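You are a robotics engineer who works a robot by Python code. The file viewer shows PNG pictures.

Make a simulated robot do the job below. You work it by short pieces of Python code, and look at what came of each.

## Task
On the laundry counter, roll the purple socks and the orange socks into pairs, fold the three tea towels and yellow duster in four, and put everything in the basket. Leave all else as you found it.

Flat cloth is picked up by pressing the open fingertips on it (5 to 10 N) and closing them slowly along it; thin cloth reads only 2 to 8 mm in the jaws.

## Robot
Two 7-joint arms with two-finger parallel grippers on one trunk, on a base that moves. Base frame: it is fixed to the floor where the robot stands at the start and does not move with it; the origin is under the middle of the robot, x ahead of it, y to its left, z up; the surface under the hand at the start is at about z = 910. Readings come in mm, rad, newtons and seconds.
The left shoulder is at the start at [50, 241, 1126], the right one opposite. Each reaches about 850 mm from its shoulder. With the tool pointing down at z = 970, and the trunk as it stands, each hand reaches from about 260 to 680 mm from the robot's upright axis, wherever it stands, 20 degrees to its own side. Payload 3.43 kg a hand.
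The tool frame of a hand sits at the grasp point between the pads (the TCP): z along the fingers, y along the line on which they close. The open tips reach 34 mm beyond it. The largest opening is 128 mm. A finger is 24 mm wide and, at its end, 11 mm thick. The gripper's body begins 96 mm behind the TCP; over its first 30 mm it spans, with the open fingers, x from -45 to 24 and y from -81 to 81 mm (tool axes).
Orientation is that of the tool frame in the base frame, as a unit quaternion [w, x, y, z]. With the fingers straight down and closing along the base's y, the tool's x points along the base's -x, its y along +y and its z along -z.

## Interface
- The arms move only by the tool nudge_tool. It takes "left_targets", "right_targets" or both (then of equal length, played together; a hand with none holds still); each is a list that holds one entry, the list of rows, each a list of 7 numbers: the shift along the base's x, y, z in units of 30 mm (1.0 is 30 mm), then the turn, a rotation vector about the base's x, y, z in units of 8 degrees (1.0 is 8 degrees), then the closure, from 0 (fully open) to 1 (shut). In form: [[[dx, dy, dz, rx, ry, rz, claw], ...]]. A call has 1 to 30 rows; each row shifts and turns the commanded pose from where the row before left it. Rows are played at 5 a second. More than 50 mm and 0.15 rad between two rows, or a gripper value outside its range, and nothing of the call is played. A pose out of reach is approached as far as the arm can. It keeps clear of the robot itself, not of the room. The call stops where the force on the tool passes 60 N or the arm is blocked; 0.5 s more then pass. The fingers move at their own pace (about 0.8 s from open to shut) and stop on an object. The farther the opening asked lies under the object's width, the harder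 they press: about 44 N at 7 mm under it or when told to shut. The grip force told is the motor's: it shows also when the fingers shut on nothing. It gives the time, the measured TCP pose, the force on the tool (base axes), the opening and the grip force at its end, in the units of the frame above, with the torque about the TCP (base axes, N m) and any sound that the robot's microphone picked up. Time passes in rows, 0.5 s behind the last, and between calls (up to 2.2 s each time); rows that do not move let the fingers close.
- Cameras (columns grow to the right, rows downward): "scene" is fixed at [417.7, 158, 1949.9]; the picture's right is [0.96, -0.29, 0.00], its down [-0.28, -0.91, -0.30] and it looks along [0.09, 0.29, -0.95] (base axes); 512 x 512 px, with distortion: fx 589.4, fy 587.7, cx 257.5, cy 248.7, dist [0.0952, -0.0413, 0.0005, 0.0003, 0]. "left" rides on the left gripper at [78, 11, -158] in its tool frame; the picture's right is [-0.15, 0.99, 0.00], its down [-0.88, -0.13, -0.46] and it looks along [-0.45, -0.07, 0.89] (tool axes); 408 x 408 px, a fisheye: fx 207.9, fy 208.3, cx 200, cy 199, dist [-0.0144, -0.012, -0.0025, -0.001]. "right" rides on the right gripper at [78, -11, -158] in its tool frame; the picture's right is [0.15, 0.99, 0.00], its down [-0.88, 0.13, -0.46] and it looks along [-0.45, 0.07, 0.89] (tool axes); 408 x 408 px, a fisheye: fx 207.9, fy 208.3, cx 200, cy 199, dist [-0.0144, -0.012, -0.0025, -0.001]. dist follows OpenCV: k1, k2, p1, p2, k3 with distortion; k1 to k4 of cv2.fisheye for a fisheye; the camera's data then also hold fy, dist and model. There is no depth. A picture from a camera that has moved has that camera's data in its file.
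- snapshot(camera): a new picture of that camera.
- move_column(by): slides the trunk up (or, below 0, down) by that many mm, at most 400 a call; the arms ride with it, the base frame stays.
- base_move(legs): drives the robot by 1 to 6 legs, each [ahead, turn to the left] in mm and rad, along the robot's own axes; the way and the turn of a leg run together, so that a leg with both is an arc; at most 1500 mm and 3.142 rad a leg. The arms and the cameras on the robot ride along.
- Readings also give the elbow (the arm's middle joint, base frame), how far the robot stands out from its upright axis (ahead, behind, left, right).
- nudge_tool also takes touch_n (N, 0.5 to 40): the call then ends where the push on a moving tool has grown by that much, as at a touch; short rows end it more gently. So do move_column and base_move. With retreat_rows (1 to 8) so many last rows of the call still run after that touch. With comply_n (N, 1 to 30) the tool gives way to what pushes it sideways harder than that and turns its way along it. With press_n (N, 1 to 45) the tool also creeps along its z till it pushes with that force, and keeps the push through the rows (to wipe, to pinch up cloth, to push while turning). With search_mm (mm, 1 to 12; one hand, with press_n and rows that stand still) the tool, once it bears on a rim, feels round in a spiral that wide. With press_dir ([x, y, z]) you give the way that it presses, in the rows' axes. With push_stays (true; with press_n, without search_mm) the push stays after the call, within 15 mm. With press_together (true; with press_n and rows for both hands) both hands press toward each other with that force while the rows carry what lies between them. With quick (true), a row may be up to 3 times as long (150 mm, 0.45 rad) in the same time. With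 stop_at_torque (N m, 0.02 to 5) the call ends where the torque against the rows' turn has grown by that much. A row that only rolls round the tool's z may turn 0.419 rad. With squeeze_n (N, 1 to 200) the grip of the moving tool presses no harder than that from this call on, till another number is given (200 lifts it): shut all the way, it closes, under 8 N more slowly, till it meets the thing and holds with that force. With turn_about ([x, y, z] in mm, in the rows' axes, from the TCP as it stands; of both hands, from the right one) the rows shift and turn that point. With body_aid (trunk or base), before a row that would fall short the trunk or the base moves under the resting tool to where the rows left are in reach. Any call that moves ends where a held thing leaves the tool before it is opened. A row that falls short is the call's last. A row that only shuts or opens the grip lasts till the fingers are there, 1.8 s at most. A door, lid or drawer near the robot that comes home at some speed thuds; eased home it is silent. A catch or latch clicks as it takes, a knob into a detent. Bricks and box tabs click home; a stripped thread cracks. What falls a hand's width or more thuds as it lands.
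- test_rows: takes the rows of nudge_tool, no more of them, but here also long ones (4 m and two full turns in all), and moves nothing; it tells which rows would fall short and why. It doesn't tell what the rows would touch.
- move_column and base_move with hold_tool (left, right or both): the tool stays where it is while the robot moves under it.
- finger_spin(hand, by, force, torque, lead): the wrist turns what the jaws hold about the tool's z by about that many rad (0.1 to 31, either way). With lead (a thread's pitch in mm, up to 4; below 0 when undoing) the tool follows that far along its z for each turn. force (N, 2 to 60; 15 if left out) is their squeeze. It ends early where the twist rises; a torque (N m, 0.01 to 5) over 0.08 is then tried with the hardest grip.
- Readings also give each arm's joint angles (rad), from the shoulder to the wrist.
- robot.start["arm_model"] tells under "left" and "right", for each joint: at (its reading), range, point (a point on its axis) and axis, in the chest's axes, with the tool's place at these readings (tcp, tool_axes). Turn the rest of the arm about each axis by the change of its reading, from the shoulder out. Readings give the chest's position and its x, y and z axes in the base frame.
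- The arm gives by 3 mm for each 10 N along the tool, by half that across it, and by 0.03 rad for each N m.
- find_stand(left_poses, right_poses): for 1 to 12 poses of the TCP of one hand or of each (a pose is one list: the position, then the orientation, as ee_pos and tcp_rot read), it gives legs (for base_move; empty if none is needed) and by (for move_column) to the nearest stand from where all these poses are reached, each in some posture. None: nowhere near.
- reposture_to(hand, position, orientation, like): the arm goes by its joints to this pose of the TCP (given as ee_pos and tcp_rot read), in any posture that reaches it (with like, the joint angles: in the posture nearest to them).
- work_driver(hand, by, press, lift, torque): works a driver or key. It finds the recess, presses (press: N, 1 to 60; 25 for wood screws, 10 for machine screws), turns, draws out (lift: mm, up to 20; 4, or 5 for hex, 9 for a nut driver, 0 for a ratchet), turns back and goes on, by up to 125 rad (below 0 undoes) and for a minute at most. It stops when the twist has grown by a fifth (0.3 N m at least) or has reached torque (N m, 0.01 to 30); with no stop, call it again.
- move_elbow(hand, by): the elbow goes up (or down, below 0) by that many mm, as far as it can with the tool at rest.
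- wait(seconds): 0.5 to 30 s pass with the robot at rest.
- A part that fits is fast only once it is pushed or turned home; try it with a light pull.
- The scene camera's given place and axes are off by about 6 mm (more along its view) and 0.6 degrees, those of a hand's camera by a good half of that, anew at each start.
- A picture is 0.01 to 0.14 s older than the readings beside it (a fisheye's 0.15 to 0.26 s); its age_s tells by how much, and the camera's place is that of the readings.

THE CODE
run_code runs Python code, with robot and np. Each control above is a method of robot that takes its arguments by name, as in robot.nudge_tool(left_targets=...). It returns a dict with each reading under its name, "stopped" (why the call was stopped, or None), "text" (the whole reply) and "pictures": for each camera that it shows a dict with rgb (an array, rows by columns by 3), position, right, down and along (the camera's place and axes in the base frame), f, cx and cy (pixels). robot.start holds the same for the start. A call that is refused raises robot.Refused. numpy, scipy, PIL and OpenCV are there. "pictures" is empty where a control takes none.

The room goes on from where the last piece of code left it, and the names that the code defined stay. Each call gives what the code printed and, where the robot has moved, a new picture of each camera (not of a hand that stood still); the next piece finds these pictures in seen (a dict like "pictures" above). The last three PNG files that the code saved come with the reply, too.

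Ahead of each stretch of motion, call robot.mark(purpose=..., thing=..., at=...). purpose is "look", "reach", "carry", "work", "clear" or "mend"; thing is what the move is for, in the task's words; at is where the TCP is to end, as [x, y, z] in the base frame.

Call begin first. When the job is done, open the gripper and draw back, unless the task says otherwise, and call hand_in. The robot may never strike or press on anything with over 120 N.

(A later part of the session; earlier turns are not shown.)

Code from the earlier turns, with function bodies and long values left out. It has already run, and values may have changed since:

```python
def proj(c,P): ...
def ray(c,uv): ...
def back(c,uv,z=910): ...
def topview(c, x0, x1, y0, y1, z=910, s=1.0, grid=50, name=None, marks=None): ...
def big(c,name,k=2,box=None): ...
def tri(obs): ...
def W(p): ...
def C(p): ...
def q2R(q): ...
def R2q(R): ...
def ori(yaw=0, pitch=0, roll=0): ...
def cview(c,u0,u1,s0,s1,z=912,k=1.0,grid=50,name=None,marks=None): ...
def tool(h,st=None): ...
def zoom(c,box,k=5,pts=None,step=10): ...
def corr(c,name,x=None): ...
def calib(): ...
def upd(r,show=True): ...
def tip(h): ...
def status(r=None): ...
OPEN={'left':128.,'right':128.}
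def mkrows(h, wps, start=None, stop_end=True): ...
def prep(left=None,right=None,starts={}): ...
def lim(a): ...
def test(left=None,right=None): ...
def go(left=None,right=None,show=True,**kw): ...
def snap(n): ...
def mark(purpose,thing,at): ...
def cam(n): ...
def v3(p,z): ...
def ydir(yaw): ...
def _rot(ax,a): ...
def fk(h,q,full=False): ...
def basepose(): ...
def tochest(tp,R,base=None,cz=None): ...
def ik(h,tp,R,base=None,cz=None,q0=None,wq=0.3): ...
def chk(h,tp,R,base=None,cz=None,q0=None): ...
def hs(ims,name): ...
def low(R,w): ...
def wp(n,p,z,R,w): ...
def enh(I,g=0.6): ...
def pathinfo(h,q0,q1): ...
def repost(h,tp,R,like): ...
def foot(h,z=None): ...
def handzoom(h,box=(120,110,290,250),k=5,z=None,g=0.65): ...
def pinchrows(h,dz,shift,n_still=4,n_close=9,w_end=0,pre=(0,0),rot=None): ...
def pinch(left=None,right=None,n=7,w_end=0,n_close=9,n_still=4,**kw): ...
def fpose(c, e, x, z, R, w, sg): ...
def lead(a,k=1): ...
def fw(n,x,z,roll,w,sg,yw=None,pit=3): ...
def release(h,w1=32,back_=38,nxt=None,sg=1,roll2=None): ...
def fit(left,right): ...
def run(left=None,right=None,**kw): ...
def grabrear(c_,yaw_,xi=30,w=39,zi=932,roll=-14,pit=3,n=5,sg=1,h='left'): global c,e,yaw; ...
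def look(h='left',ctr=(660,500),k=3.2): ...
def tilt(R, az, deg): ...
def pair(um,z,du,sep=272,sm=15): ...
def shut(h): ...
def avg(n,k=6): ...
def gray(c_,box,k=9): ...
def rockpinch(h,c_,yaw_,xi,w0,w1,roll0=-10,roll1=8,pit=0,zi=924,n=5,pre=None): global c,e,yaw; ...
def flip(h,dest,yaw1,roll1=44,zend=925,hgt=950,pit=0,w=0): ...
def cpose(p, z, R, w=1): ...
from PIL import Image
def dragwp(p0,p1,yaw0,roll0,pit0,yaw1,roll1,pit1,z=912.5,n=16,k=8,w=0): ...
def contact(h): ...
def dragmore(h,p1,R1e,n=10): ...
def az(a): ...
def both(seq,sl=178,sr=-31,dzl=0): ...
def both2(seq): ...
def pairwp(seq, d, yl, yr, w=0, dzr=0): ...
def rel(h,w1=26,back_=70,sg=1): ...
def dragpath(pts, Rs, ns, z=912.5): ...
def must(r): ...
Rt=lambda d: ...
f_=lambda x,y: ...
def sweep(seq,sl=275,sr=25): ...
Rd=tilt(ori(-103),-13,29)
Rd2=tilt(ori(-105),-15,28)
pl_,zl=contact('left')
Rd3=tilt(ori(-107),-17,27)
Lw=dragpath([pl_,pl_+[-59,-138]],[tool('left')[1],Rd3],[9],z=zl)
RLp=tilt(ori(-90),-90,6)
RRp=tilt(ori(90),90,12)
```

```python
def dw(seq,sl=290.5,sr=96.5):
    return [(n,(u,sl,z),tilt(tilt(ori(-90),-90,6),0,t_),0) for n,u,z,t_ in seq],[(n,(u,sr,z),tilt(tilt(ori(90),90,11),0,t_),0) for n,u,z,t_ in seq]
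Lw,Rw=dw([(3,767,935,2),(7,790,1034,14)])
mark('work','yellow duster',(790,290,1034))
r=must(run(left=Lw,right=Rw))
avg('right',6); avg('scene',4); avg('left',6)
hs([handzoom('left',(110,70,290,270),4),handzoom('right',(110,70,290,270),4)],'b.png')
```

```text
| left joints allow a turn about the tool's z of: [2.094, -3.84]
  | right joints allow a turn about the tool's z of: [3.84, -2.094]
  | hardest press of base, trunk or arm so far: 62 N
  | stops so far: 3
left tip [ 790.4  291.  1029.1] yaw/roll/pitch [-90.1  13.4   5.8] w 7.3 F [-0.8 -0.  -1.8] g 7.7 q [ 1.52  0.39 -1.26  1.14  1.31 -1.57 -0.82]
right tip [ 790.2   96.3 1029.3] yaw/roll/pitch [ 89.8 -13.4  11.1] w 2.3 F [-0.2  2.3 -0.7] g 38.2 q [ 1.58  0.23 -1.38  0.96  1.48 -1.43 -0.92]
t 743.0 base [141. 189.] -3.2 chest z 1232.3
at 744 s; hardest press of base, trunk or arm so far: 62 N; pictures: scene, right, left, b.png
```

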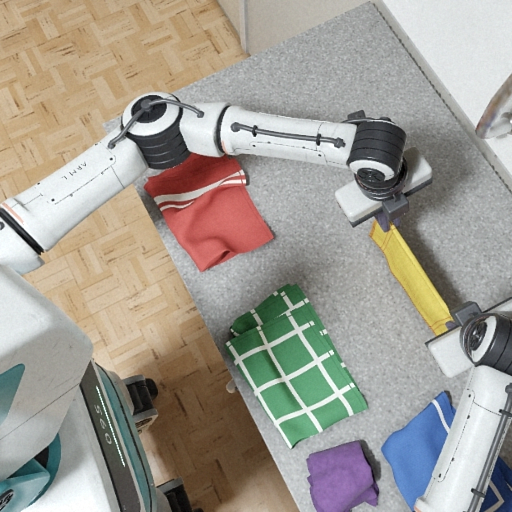

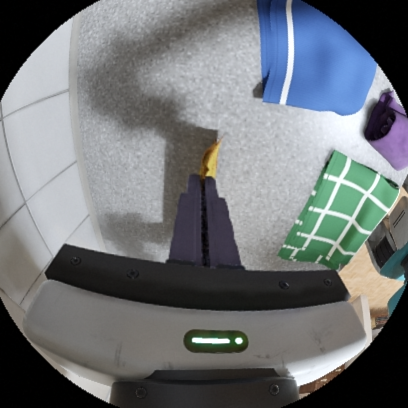

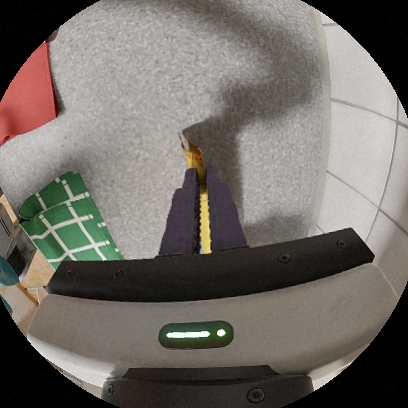

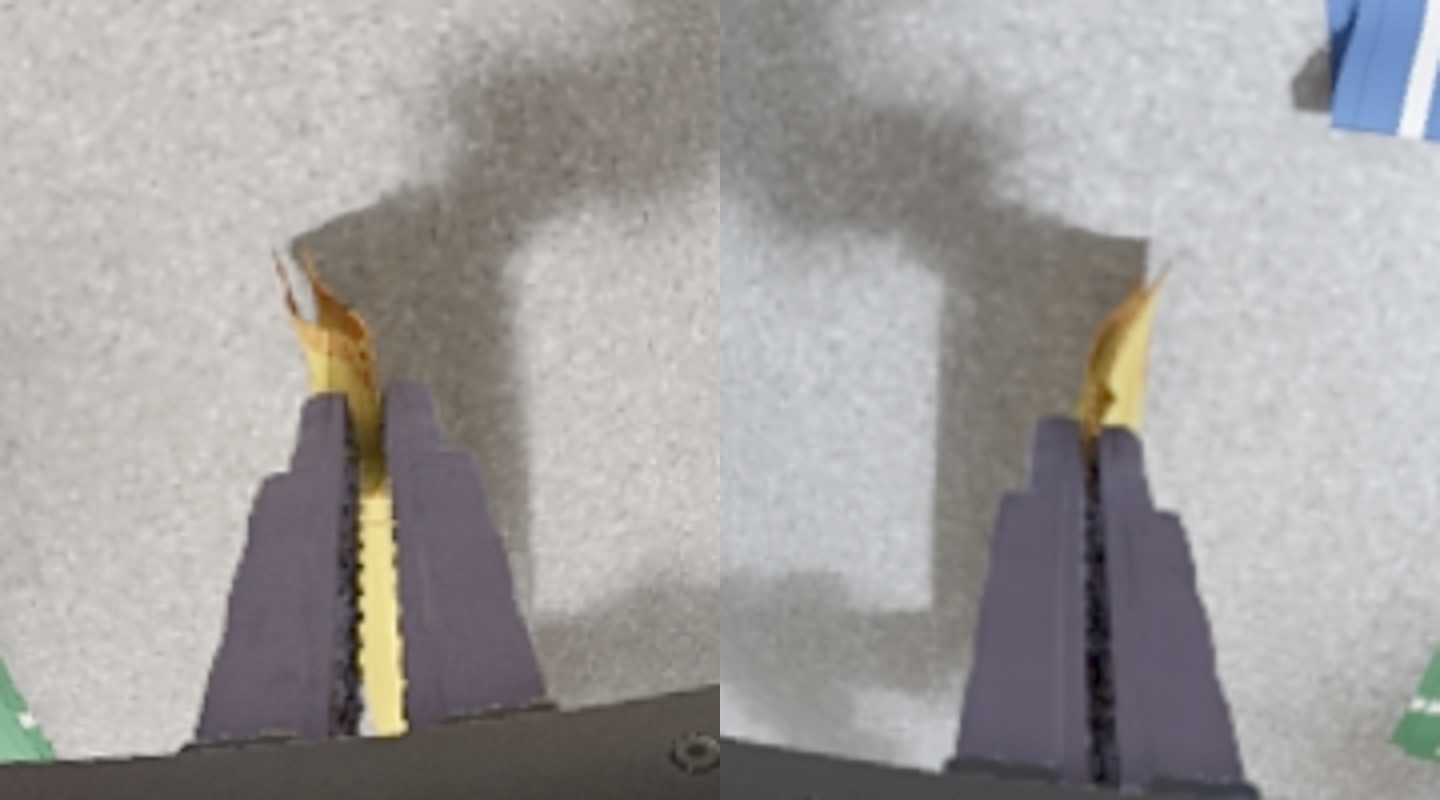

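```python
Lw,Rw=dw([(3,768,1016,15),(3,733,1001,17),(3,704,977,19),(3,681,947,21),(2,669,930,22),(3,657,922,22)])
mark('work','yellow duster',(657,290,922))
r=must(run(left=Lw,right=Rw))
avg('right',4); avg('scene',8); avg('left',4)
cview(cam('scene'),600,820,40,340,z=913,k=4,grid=20).save('a.png')
hs([handzoom('left',(150,90,370,270),4),handzoom('right',(40,100,260,280),4)],'b.png')
```

```text
| left joints allow a turn about the tool's z of: [2.967, -4.363]
  | right joints allow a turn about the tool's z of: [4.363, -2.793]
  | hardest press of base, trunk or arm so far: 62 N
  | stops so far: 3
left tip [656.3 290.5 921.4] yaw/roll/pitch [-90.1  22.2   6.1] w 7.3 F [0.7 0.8 0.8] g 8.1 q [ 1.24  0.71 -1.39  1.98  0.99 -1.42 -0.29]
right tip [657.6  96.1 922. ] yaw/roll/pitch [ 90.  -21.9  10.7] w 2.3 F [ 1.1  1.3 -0.3] g 37.3 q [ 1.36  0.6  -1.52  1.87  1.09 -1.25 -0.35]
t 747.7 base [141. 189.] -3.2 chest z 1232.3
at 748 s; hardest press of base, trunk or arm so far: 62 N; pictures: scene, right, left, a.png, b.png
```

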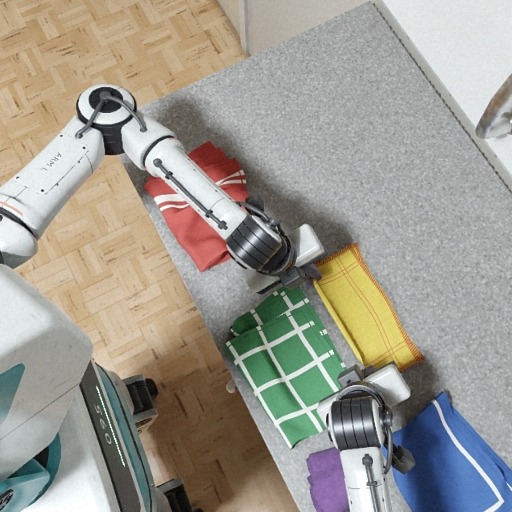

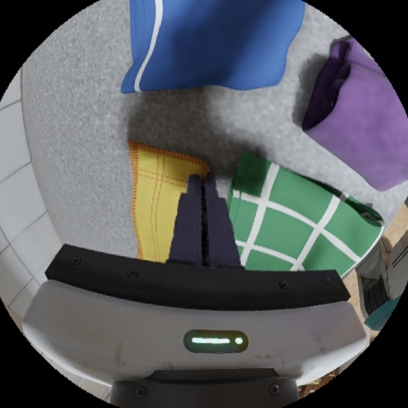

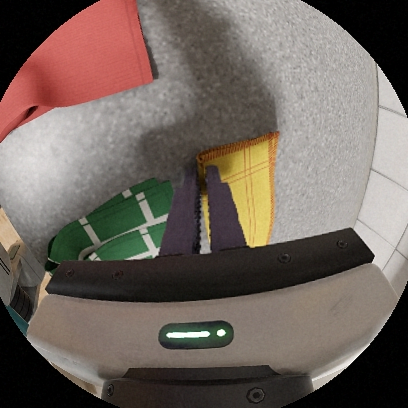

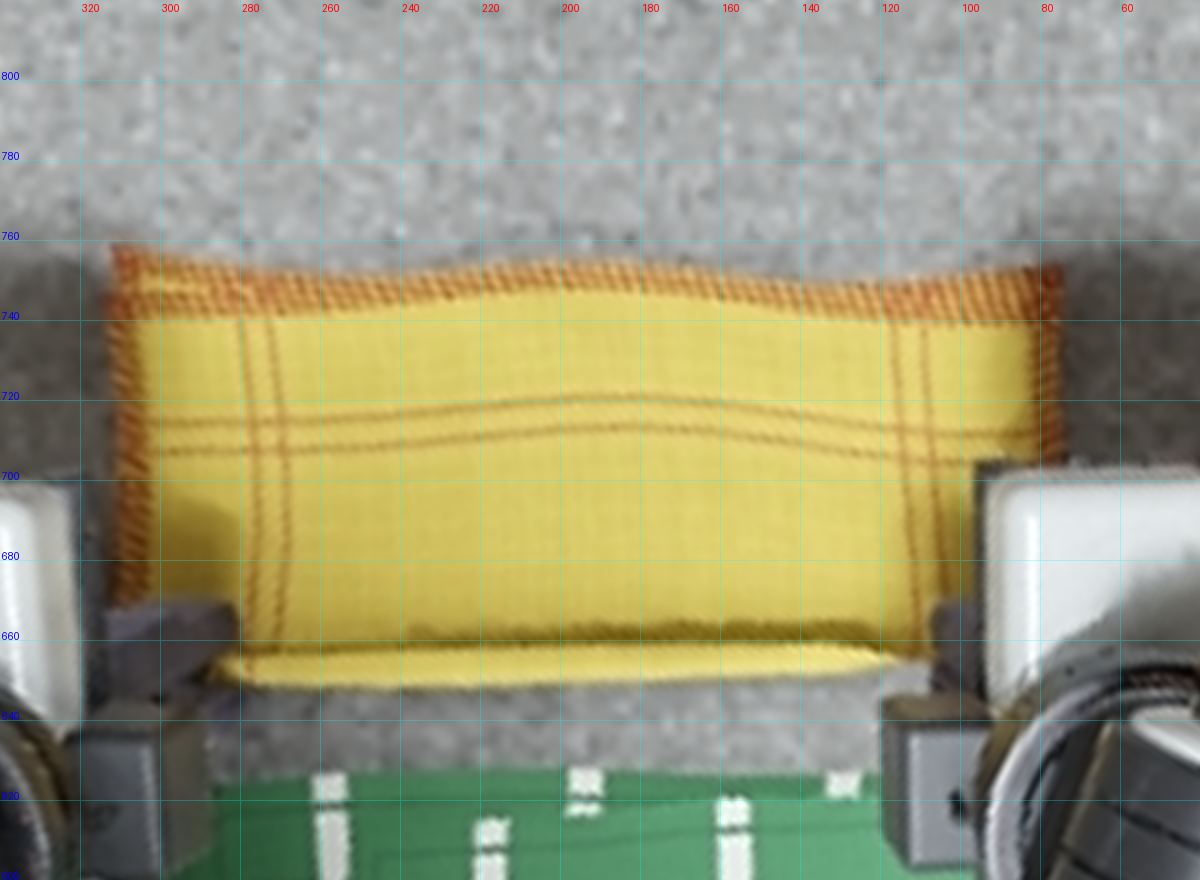

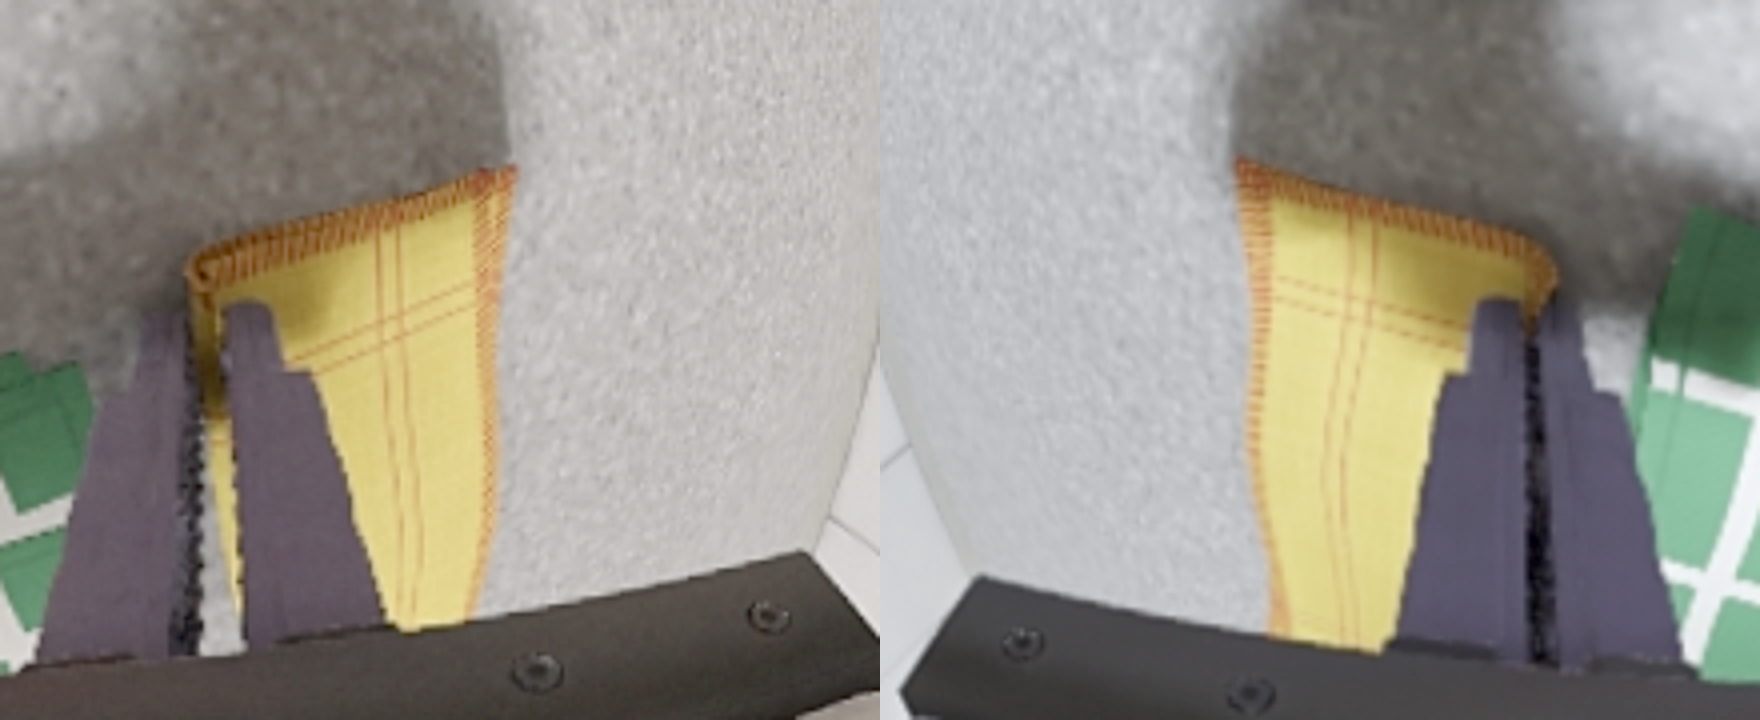

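```python
OPEN['left']=7.3; OPEN['right']=2.3
tl,tr=tip('left'),tip('right')
RLd=tilt(ori(-180),0,3); RRd=tilt(ori(0),0,17)
Lw=[(4,tl+[-12,0,0],None,34),(3,tl+[-24,3,42],None,40),(8,(715,262,985),tilt(ori(-135),0,10),40),(8,(738,197,955),RLd,38)]
Rw=[(4,tr+[-14,0,0],None,34),(3,tr+[-26,-4,42],None,44),(8,(625,135,985),tilt(ori(45),30,18),50),(8,(648,194,945),RRd,52)]
mark('reach','yellow duster',(650,194,930))
r=must(run(left=Lw,right=Rw,ld=1))
avg('right',6); avg('scene',8); avg('left',6)
A=enh(cview(cam('left'),660,790,60,330,z=913,k=5,grid=20,marks=C(foot('left',913))),.7);B=enh(cview(cam('right'),600,730,60,330,z=914,k=5,grid=20,marks=C(foot('right',913))),.7)
out=Image.new('RGB',(A.size[0],A.size[1]*2)); out.paste(A,(0,0)); out.paste(B,(0,A.size[1])); out.save('b.png')
```

```text
| left joints allow a turn about the tool's z of: [0.698, -5.236]
  | right joints allow a turn about the tool's z of: [2.094, -4.363]
  | hardest press of base, trunk or arm so far: 62 N
  | stops so far: 3
left tip [738.4 197.6 954.4] yaw/roll/pitch [179.9   0.   -2.9] w 38.2 F [-1.   1.8 -0.7] g 0.1 q [ 1.51  0.08 -1.46  0.91  1.42 -1.58 -2.27]
right tip [647.5 193.4 944.8] yaw/roll/pitch [-0.1 -0.  17.3] w 50.4 F [-0.4 -0.7  0.6] g 0.0 q [ 1.37  0.14 -1.43  1.57  1.08 -1.61  1.33]
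t 752.8 base [141. 189.] -3.2 chest z 1231.7
at 753 s; hardest press of base, trunk or arm so far: 62 N; pictures: scene, right, left, b.png
```

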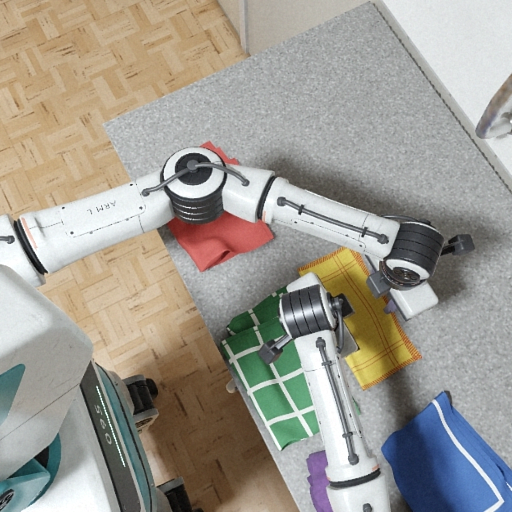

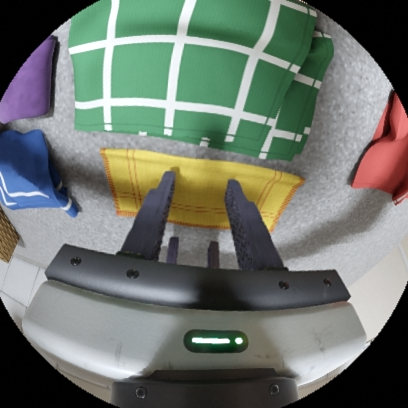

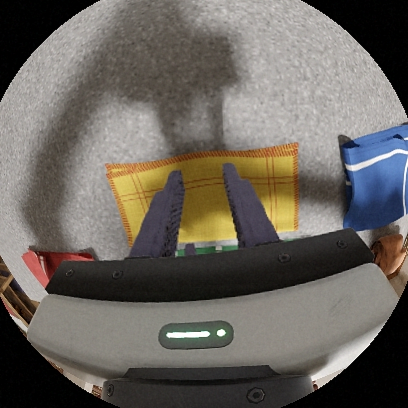

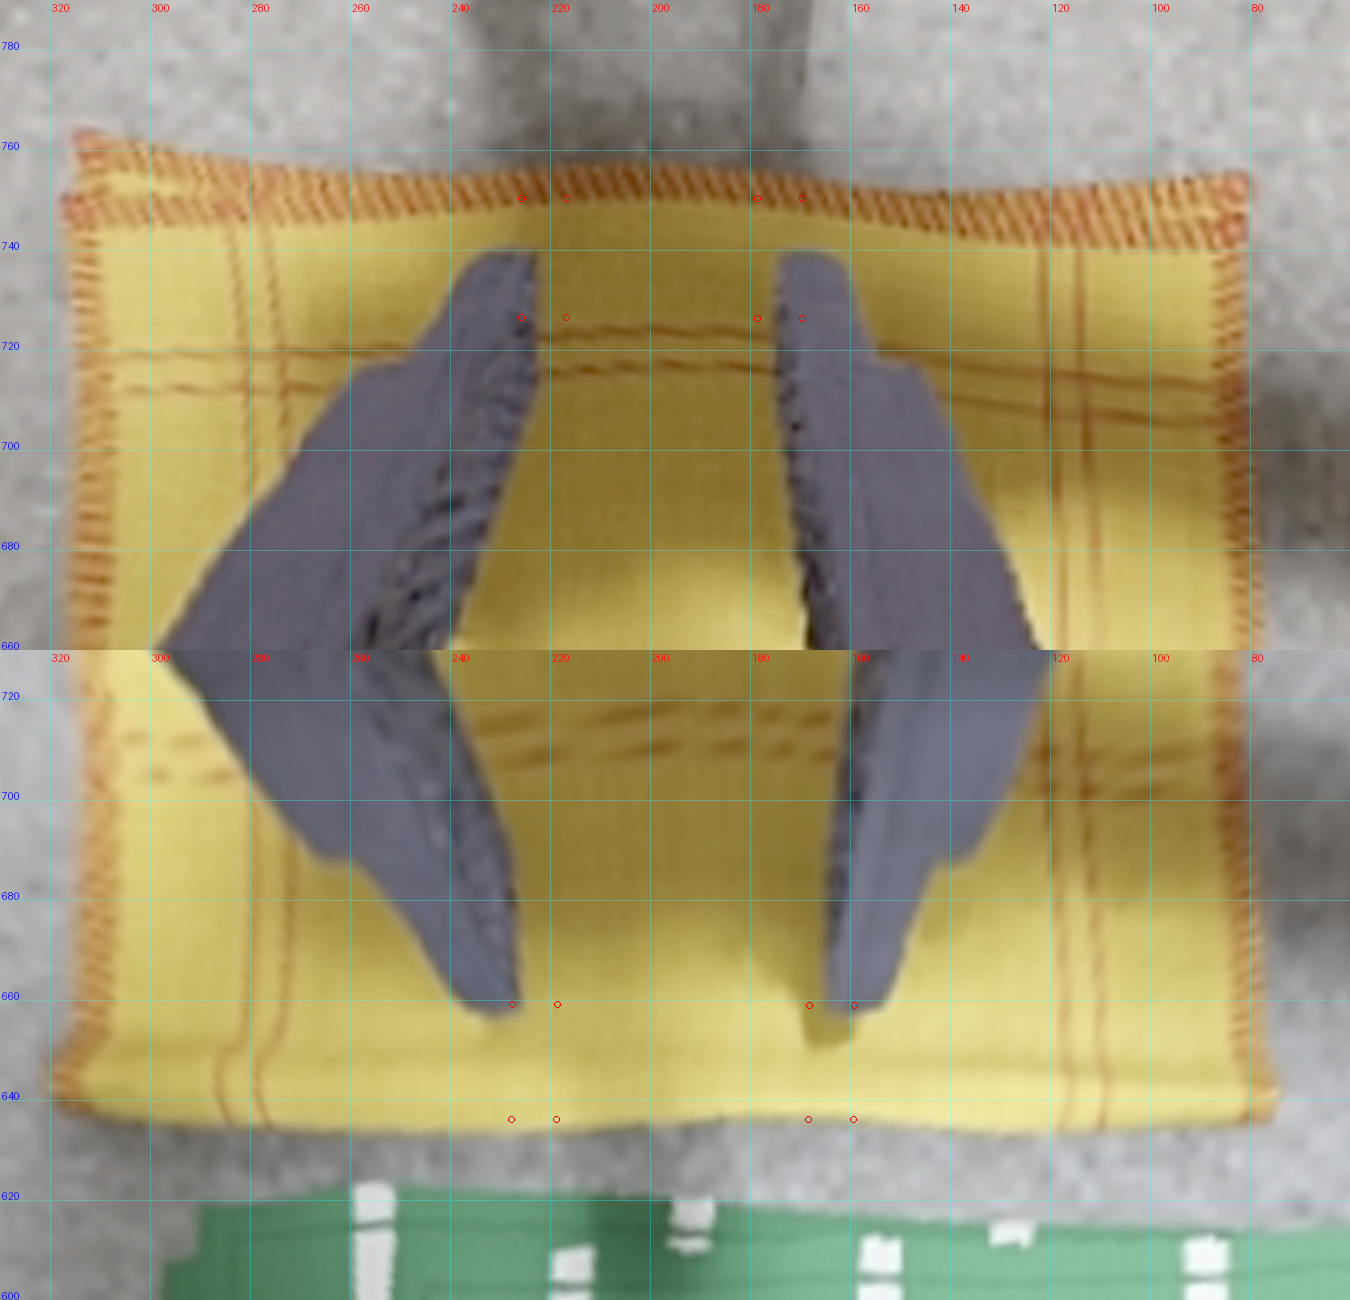

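```python
mark('work','yellow duster',(654,197.5,915))
r=must(run(right=[(4,(654,197.5,926),RRd,50)],show=False))
r=pinch(right=(-8,(0,0)),n=7,n_still=3,n_close=8)
avg('right',4); avg('left',8)
A=enh(cview(cam('left'),660,790,60,330,z=913,k=5,grid=20,marks=C(foot('left',913))),.7);B=enh(cview(cam('right'),600,730,60,330,z=914,k=5,grid=20),.7)
out=Image.new('RGB',(A.size[0],A.size[1]*2)); out.paste(A,(0,0)); out.paste(B,(0,A.size[1])); out.save('b.png')
```

```text
| right joints allow a turn about the tool's z of: [2.269, -4.363]
  | hardest press of base, trunk or arm so far: 62 N
  | stops so far: 3
left tip [738.1 197.6 955.1] yaw/roll/pitch [-1.8e+02  1.0e-01 -3.0e+00] w 38.2 F [-0.1  0.8  0.1] g 0.0 q [ 1.51  0.08 -1.46  0.91  1.42 -1.58 -2.26]
right tip [654.8 197.8 915.2] yaw/roll/pitch [ 0.3  0.  17.2] w 6.2 F [ 1.2 -1.2  6.7] g 5.3 q [ 1.32  0.12 -1.46  1.51  1.03 -1.56  1.31]
t 762.9 base [141. 189.] -3.2 chest z 1231.7
at 763 s; hardest press of base, trunk or arm so far: 62 N; pictures: scene, right, b.png
```

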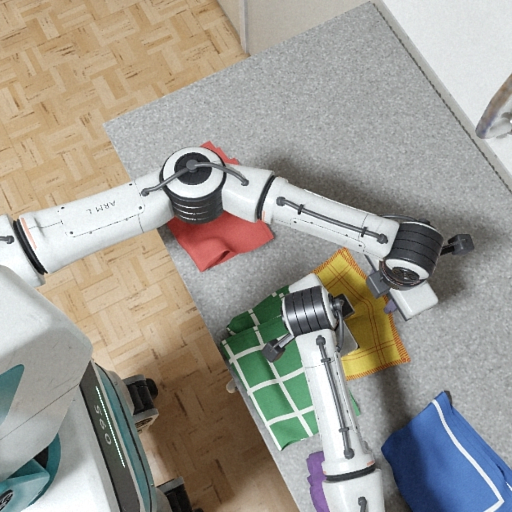

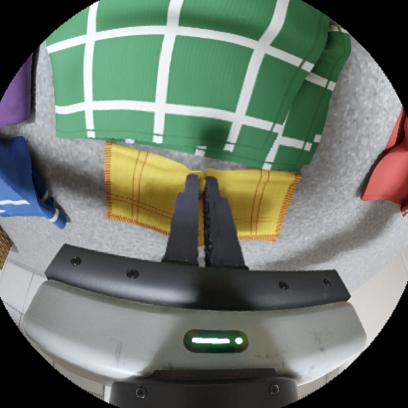

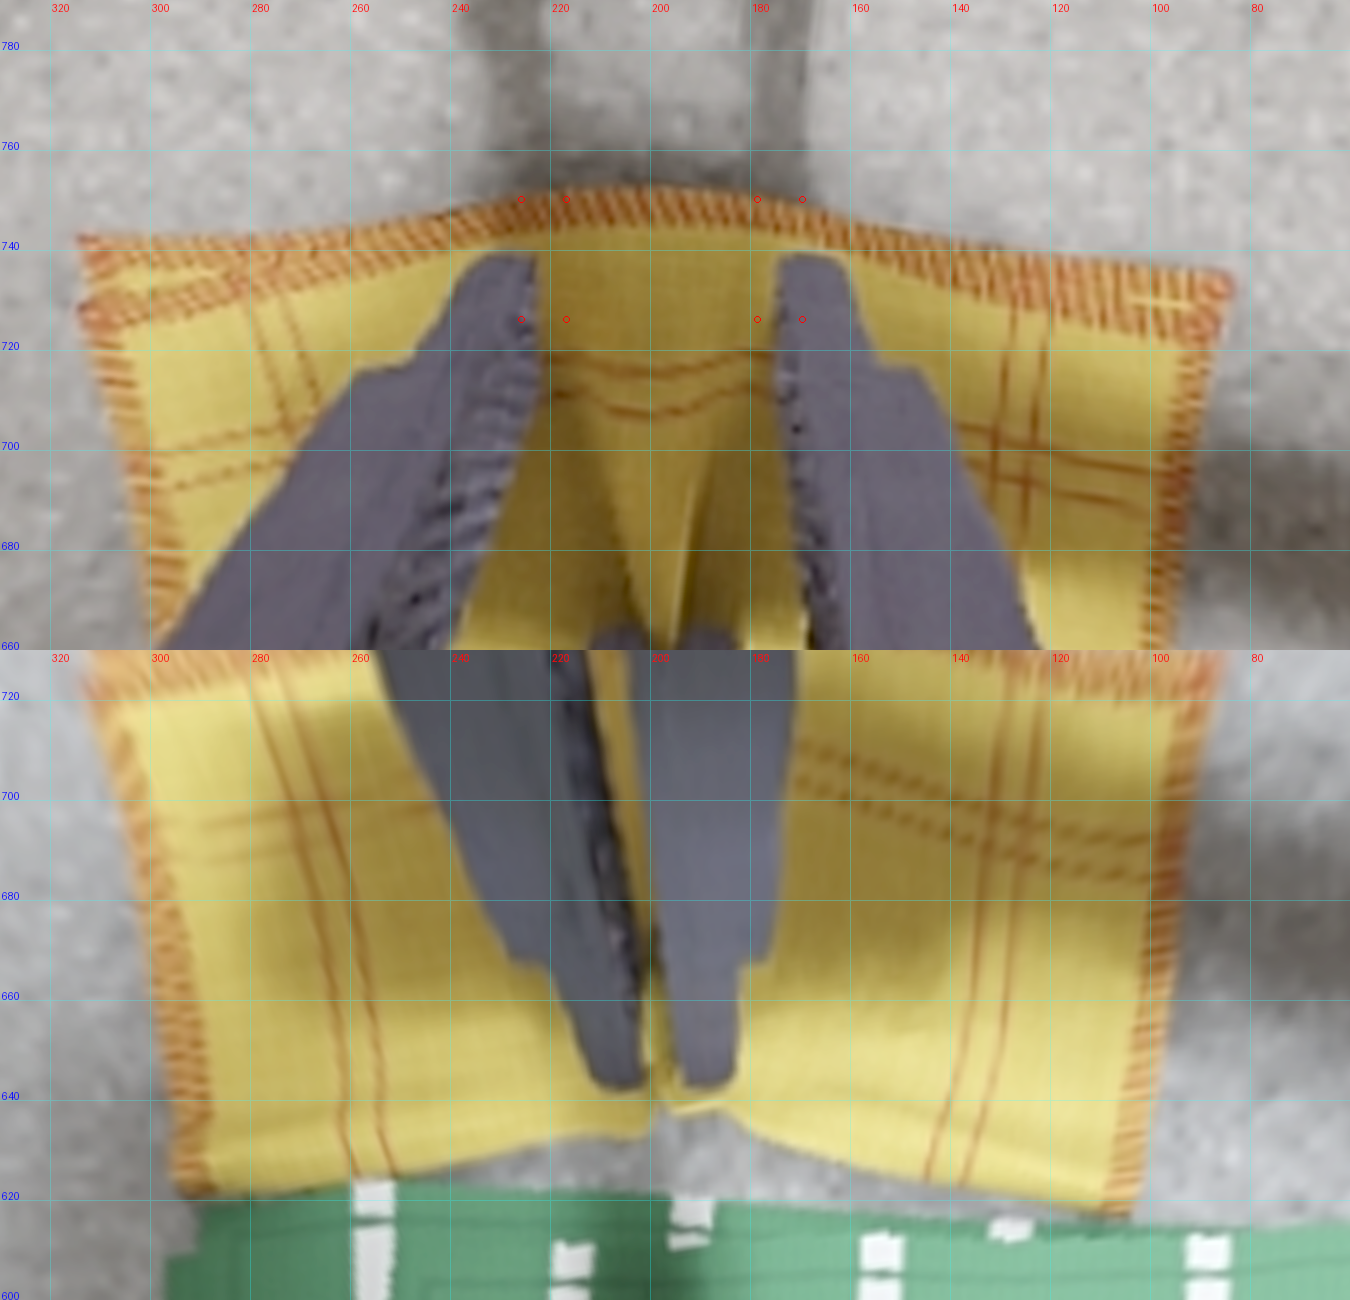

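```python
r=must(run(left=[(6,(716,198,955),RLd,38)],right=[(2,(652,198,926),RRd,0),(4,(627,198,929),RRd,0)]))
avg('right',4); avg('left',8)
A=enh(cview(cam('left'),640,770,60,330,z=913,k=5,grid=20,marks=C(foot('left',913))),.7);B=enh(cview(cam('right'),580,710,60,330,z=914,k=5,grid=20),.7)
out=Image.new('RGB',(A.size[0],A.size[1]*2)); out.paste(A,(0,0)); out.paste(B,(0,A.size[1])); out.save('b.png')
```

```text
| left joints allow a turn about the tool's z of: [0.698, -5.236]
  | right joints allow a turn about the tool's z of: [2.094, -4.538]
  | hardest press of base, trunk or arm so far: 62 N
  | stops so far: 3
left tip [716.9 197.9 954.9] yaw/roll/pitch [-1.8e+02  1.0e-01 -3.0e+00] w 38.2 F [-1.7  0.7  0.3] g 0.0 q [ 1.49  0.14 -1.46  1.06  1.41 -1.6  -2.17]
right tip [626.8 197.8 924.5] yaw/roll/pitch [-0.2 -0.2 16.5] w 3.1 F [ 0.5  0.6 -0.8] g 44.1 q [ 1.32  0.13 -1.44  1.62  1.04 -1.62  1.38]
t 764.6 base [141. 189.] -3.2 chest z 1231.7
at 765 s; hardest press of base, trunk or arm so far: 62 N; pictures: scene, right, left, b.png
```

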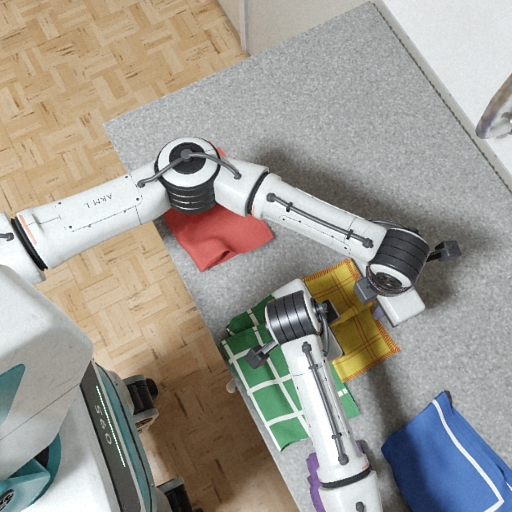

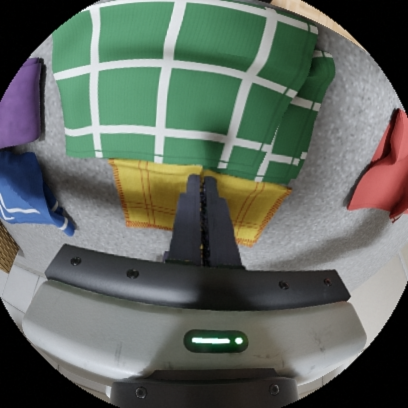

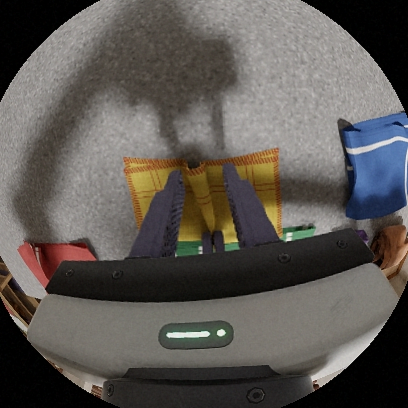

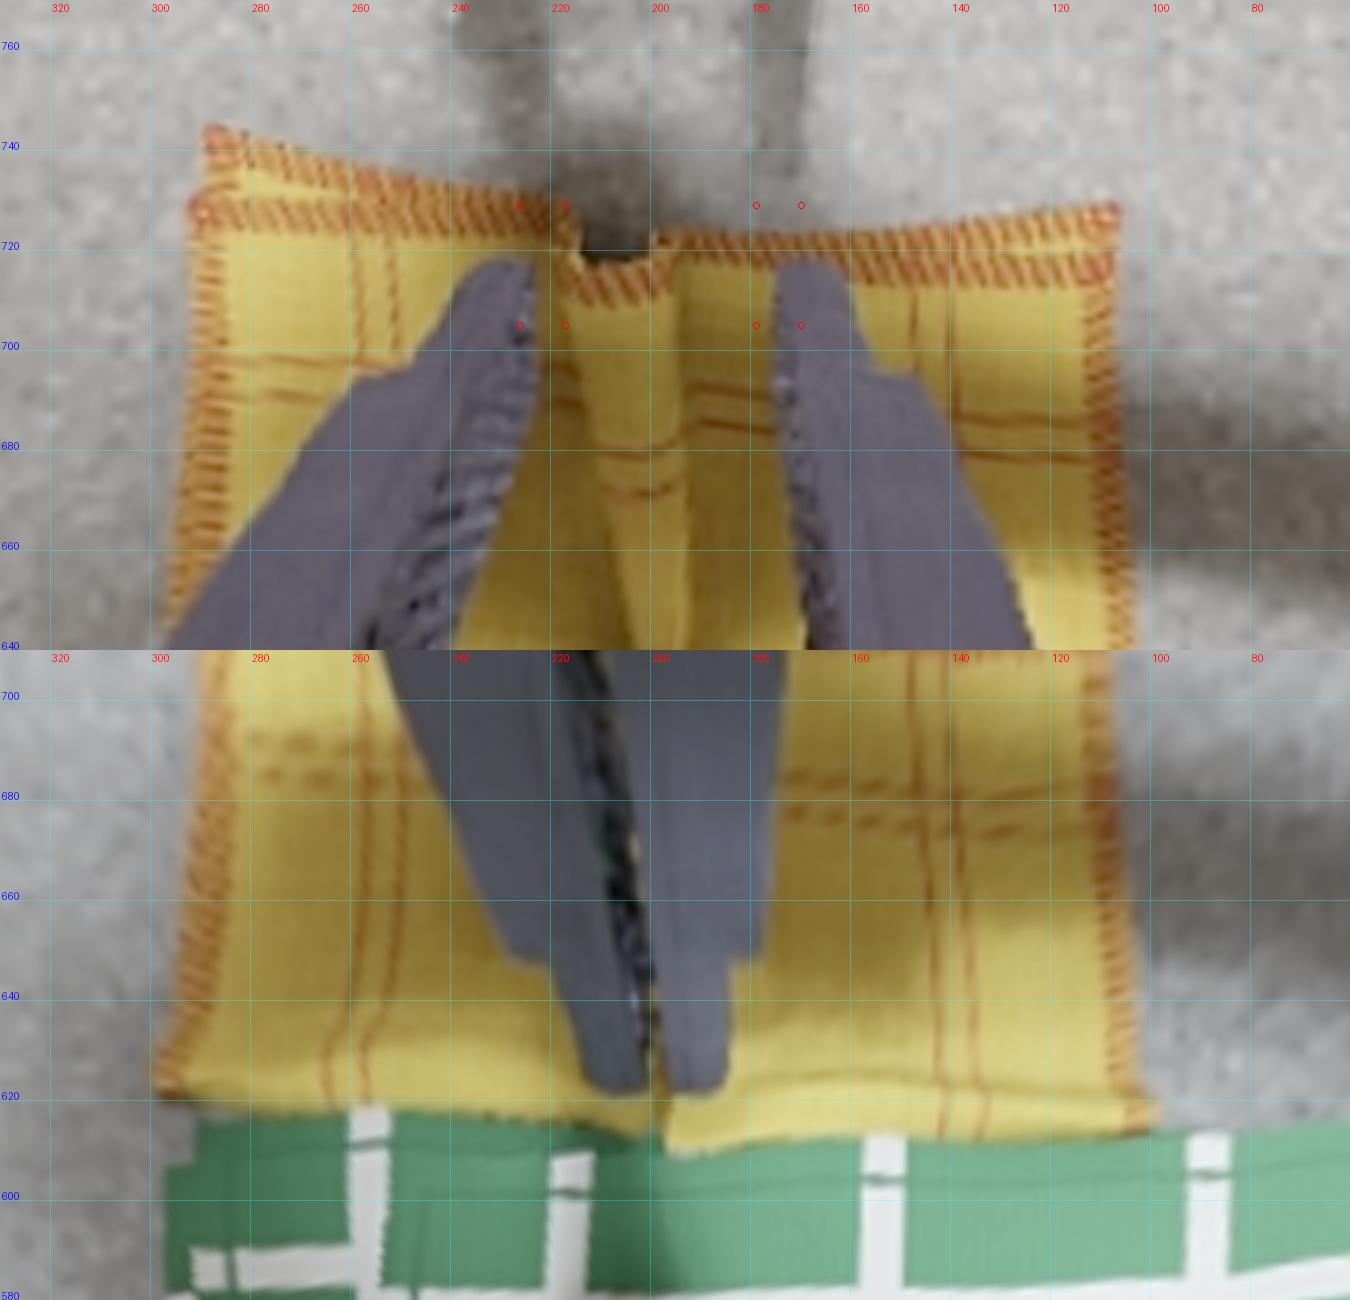

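```python
mark('work','yellow duster',(709,197,914))
r=must(run(left=[(5,(709,197,922),RLd,38)],show=False))
r=pinch(left=(-6,(0,0)),n=5,n_still=3,n_close=6)
avg('right',4); avg('left',8)
A=enh(cview(cam('left'),640,770,60,330,z=913,k=5,grid=20),.7);B=enh(cview(cam('right'),580,710,60,330,z=914,k=5,grid=20),.7)
out=Image.new('RGB',(A.size[0],A.size[1]*2)); out.paste(A,(0,0)); out.paste(B,(0,A.size[1])); out.save('b.png')
```

```text
| left joints allow a turn about the tool's z of: [0.873, -5.236]
  | hardest press of base, trunk or arm so far: 62 N
  | stops so far: 3
left tip [708.9 195.9 912.7] yaw/roll/pitch [-1.797e+02 -1.000e-01 -3.200e+00] w 3.9 F [-0.6  2.   5.4] g 43.8 q [ 1.42  0.15 -1.48  1.09  1.36 -1.54 -2.14]
right tip [626.3 197.8 924.9] yaw/roll/pitch [-0.2 -0.2 16.5] w 3.1 F [ 0.   0.2 -1.3] g 44.1 q [ 1.32  0.13 -1.44  1.62  1.04 -1.62  1.38]
t 771.7 base [141. 189.] -3.0 chest z 1231.8
at 772 s; hardest press of base, trunk or arm so far: 62 N; pictures: scene, left, b.png
```

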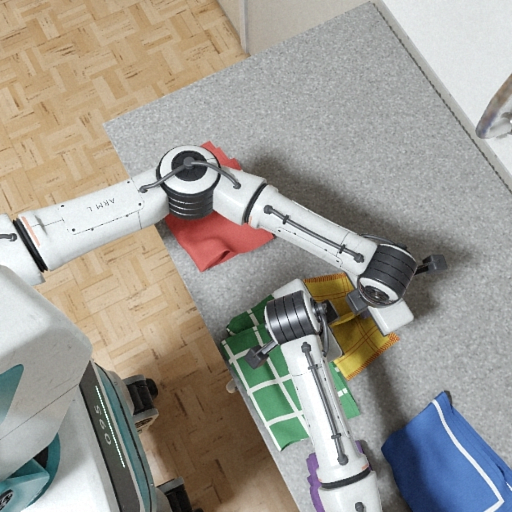

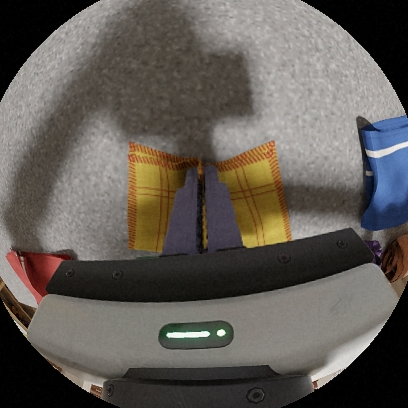

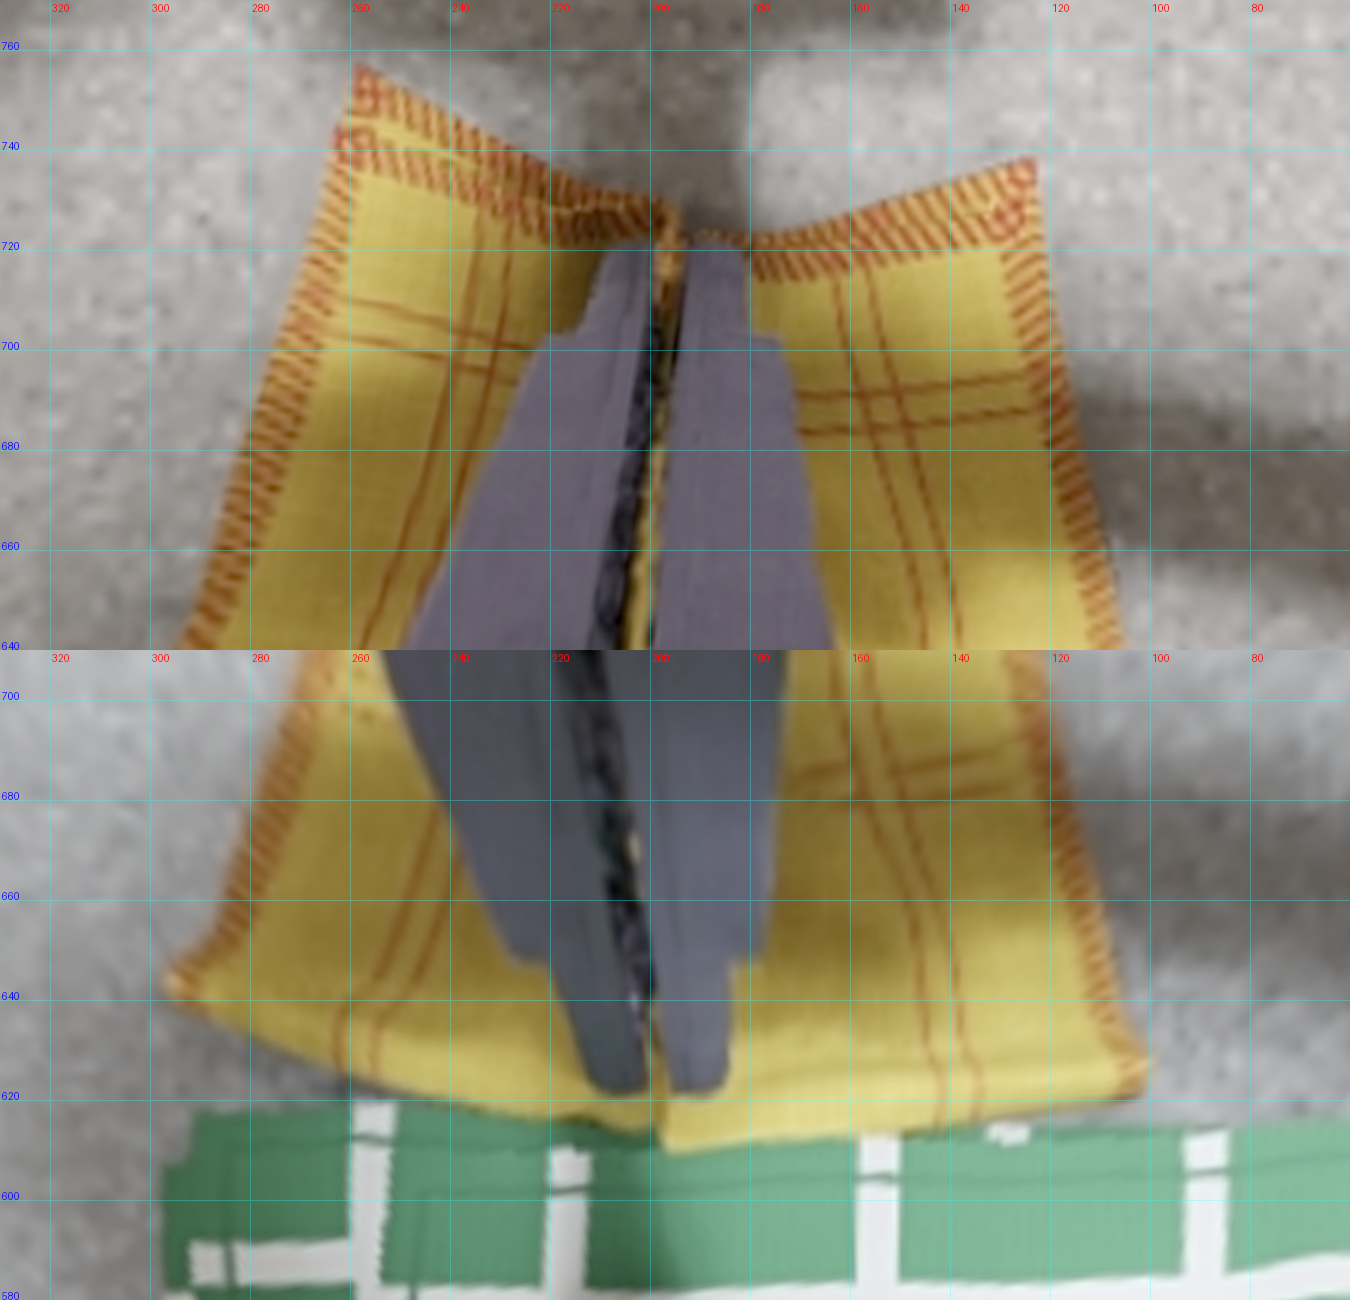

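```python
def dpair(seq,d=87,off=24,vl=0,vr=14):
    # rows, u, s, z of the right-hand level, pair angle, lean ahead, cloth angle from the vertical
    Lw=[];Rw=[]
    for n,u,s,z,a,lt,th in seq:
        c_=np.array([u,s]); o=off*np.array([np.sin(np.radians(th)),0,-np.cos(np.radians(th))])
        Lw.append((n,v3(c_+d/2*az(a),z)+o,tilt(tilt(ori(-180+a),a,vl),0,lt),0)); Rw.append((n,v3(c_-d/2*az(a),z),tilt(tilt(ori(a),a,vr),0,lt),0))
    return Lw,Rw
Lw,Rw=dpair([(4,668,197,965,0,2,0),(6,672,192,1030,6,2,0),(5,700,170,1042,34,6,0),(5,745,140,1042,64,14,0),(5,785,122,1036,90,22,0)])
mark('work','yellow duster',Lw[-1][1])
r=must(run(left=Lw,right=Rw))
avg('right',6); avg('scene',4); avg('left',6)
hs([handzoom('left',(110,70,290,270),4),handzoom('right',(110,70,290,270),4)],'b.png')
```

```text
| left joints allow a turn about the tool's z of: [2.443, -4.014]
  | right joints allow a turn about the tool's z of: [4.363, -2.094]
  | hardest press of base, trunk or arm so far: 62 N
  | stops so far: 3
left tip [ 786.   164.5 1009.3] yaw/roll/pitch [-89.8  22.1   0.5] w 3.9 F [-1.5 -1.9 -0.4] g 44.0 q [ 1.53  0.07 -1.4   1.08  1.13 -1.5  -0.53]
right tip [ 784.5   80.9 1035.6] yaw/roll/pitch [ 90.1 -21.6  14.7] w 3.1 F [-1.7  3.1 -2.1] g 44.2 q [ 1.5   0.42 -1.29  1.28  1.36 -1.34 -0.85]
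t 777.2 base [141. 189.] -3.2 chest z 1232.3
at 777 s; hardest press of base, trunk or arm so far: 62 N; pictures: scene, right, left, b.png
```

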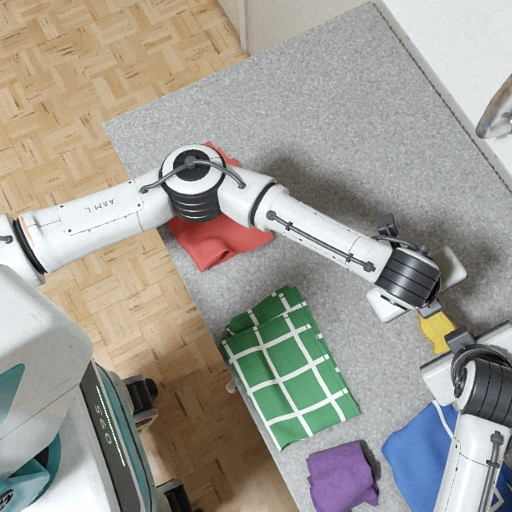

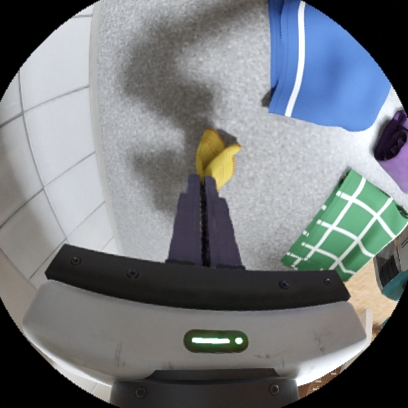

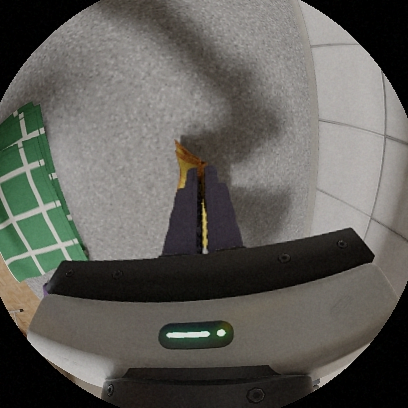

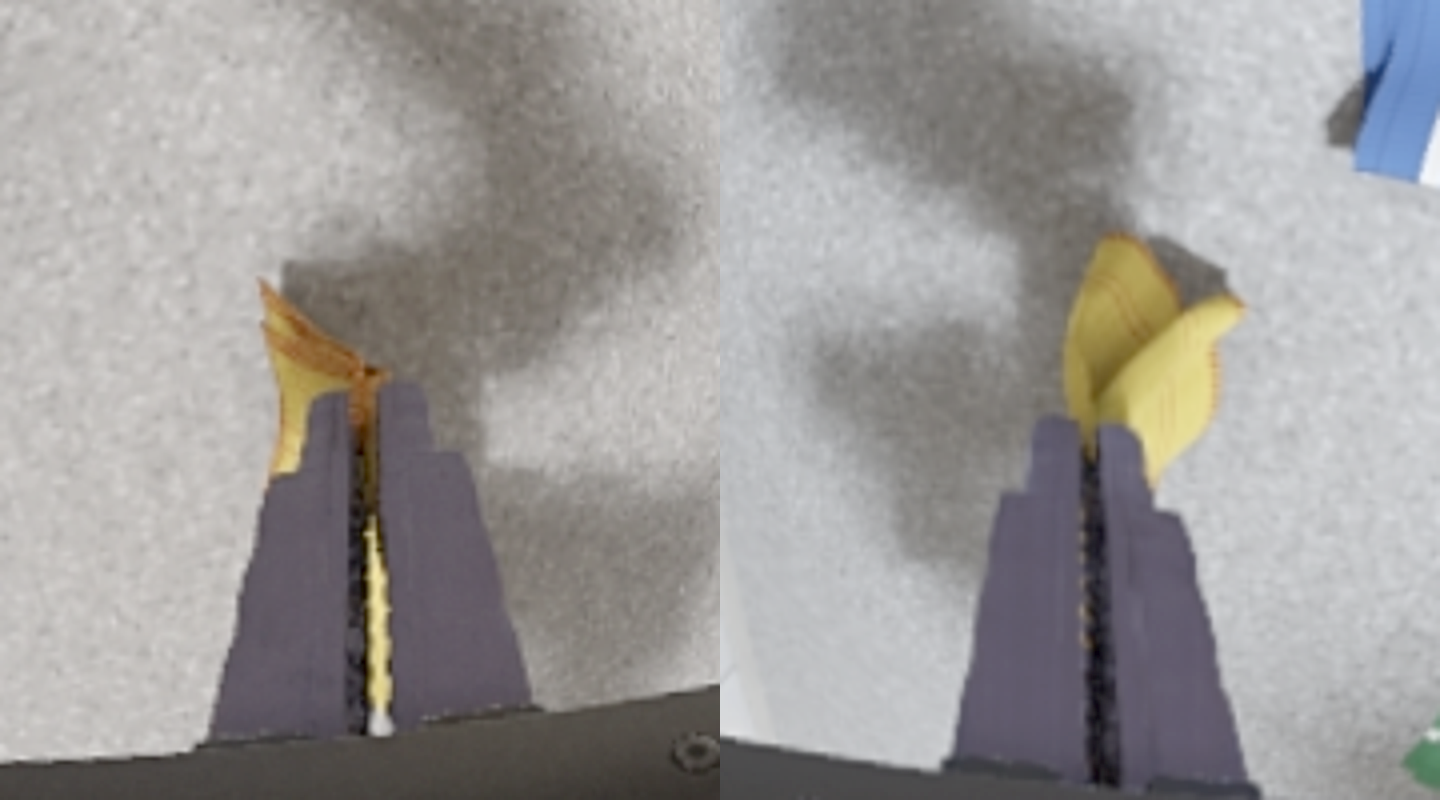

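```python
Lw,Rw=dpair([(3,765,122,1016,90,22,3),(3,730,122,1001,90,24,22),(3,701,122,977,90,27,42),(3,679,122,947,90,30,66),(2,667,122,931,90,32,80),(3,655,122,923,90,33,88)],d=81)
mark('work','yellow duster',Lw[-1][1])
r=must(run(left=Lw,right=Rw))
avg('right',6); avg('scene',8); avg('left',6)
cview(cam('scene'),600,820,20,240,z=913,k=4,grid=20).save('a.png')
hs([handzoom('left',(150,90,370,270),4),handzoom('right',(40,100,260,280),4)],'b.png')
```

```text
| left joints allow a turn about the tool's z of: [3.491, -4.014]
  | right joints allow a turn about the tool's z of: [3.142, -2.793]
  | hardest press of base, trunk or arm so far: 62 N
  | stops so far: 3
left tip [677.8 162.8 921.4] yaw/roll/pitch [-90.3  32.6  -0.2] w 3.9 F [-0.4 -2.1 -1.3] g 44.6 q [ 1.35  0.23 -1.6   1.72  0.78 -1.53  0.01]
right tip [655.8  80.8 923.7] yaw/roll/pitch [ 89.8 -33.4  14.2] w 3.1 F [1.3 2.7 0.5] g 43.9 q [ 1.18  0.74 -1.43  2.06  0.78 -1.17 -0.31]
t 781.0 base [141. 189.] -3.2 chest z 1232.3
at 781 s; hardest press of base, trunk or arm so far: 62 N; pictures: scene, right, left, a.png, b.png
```

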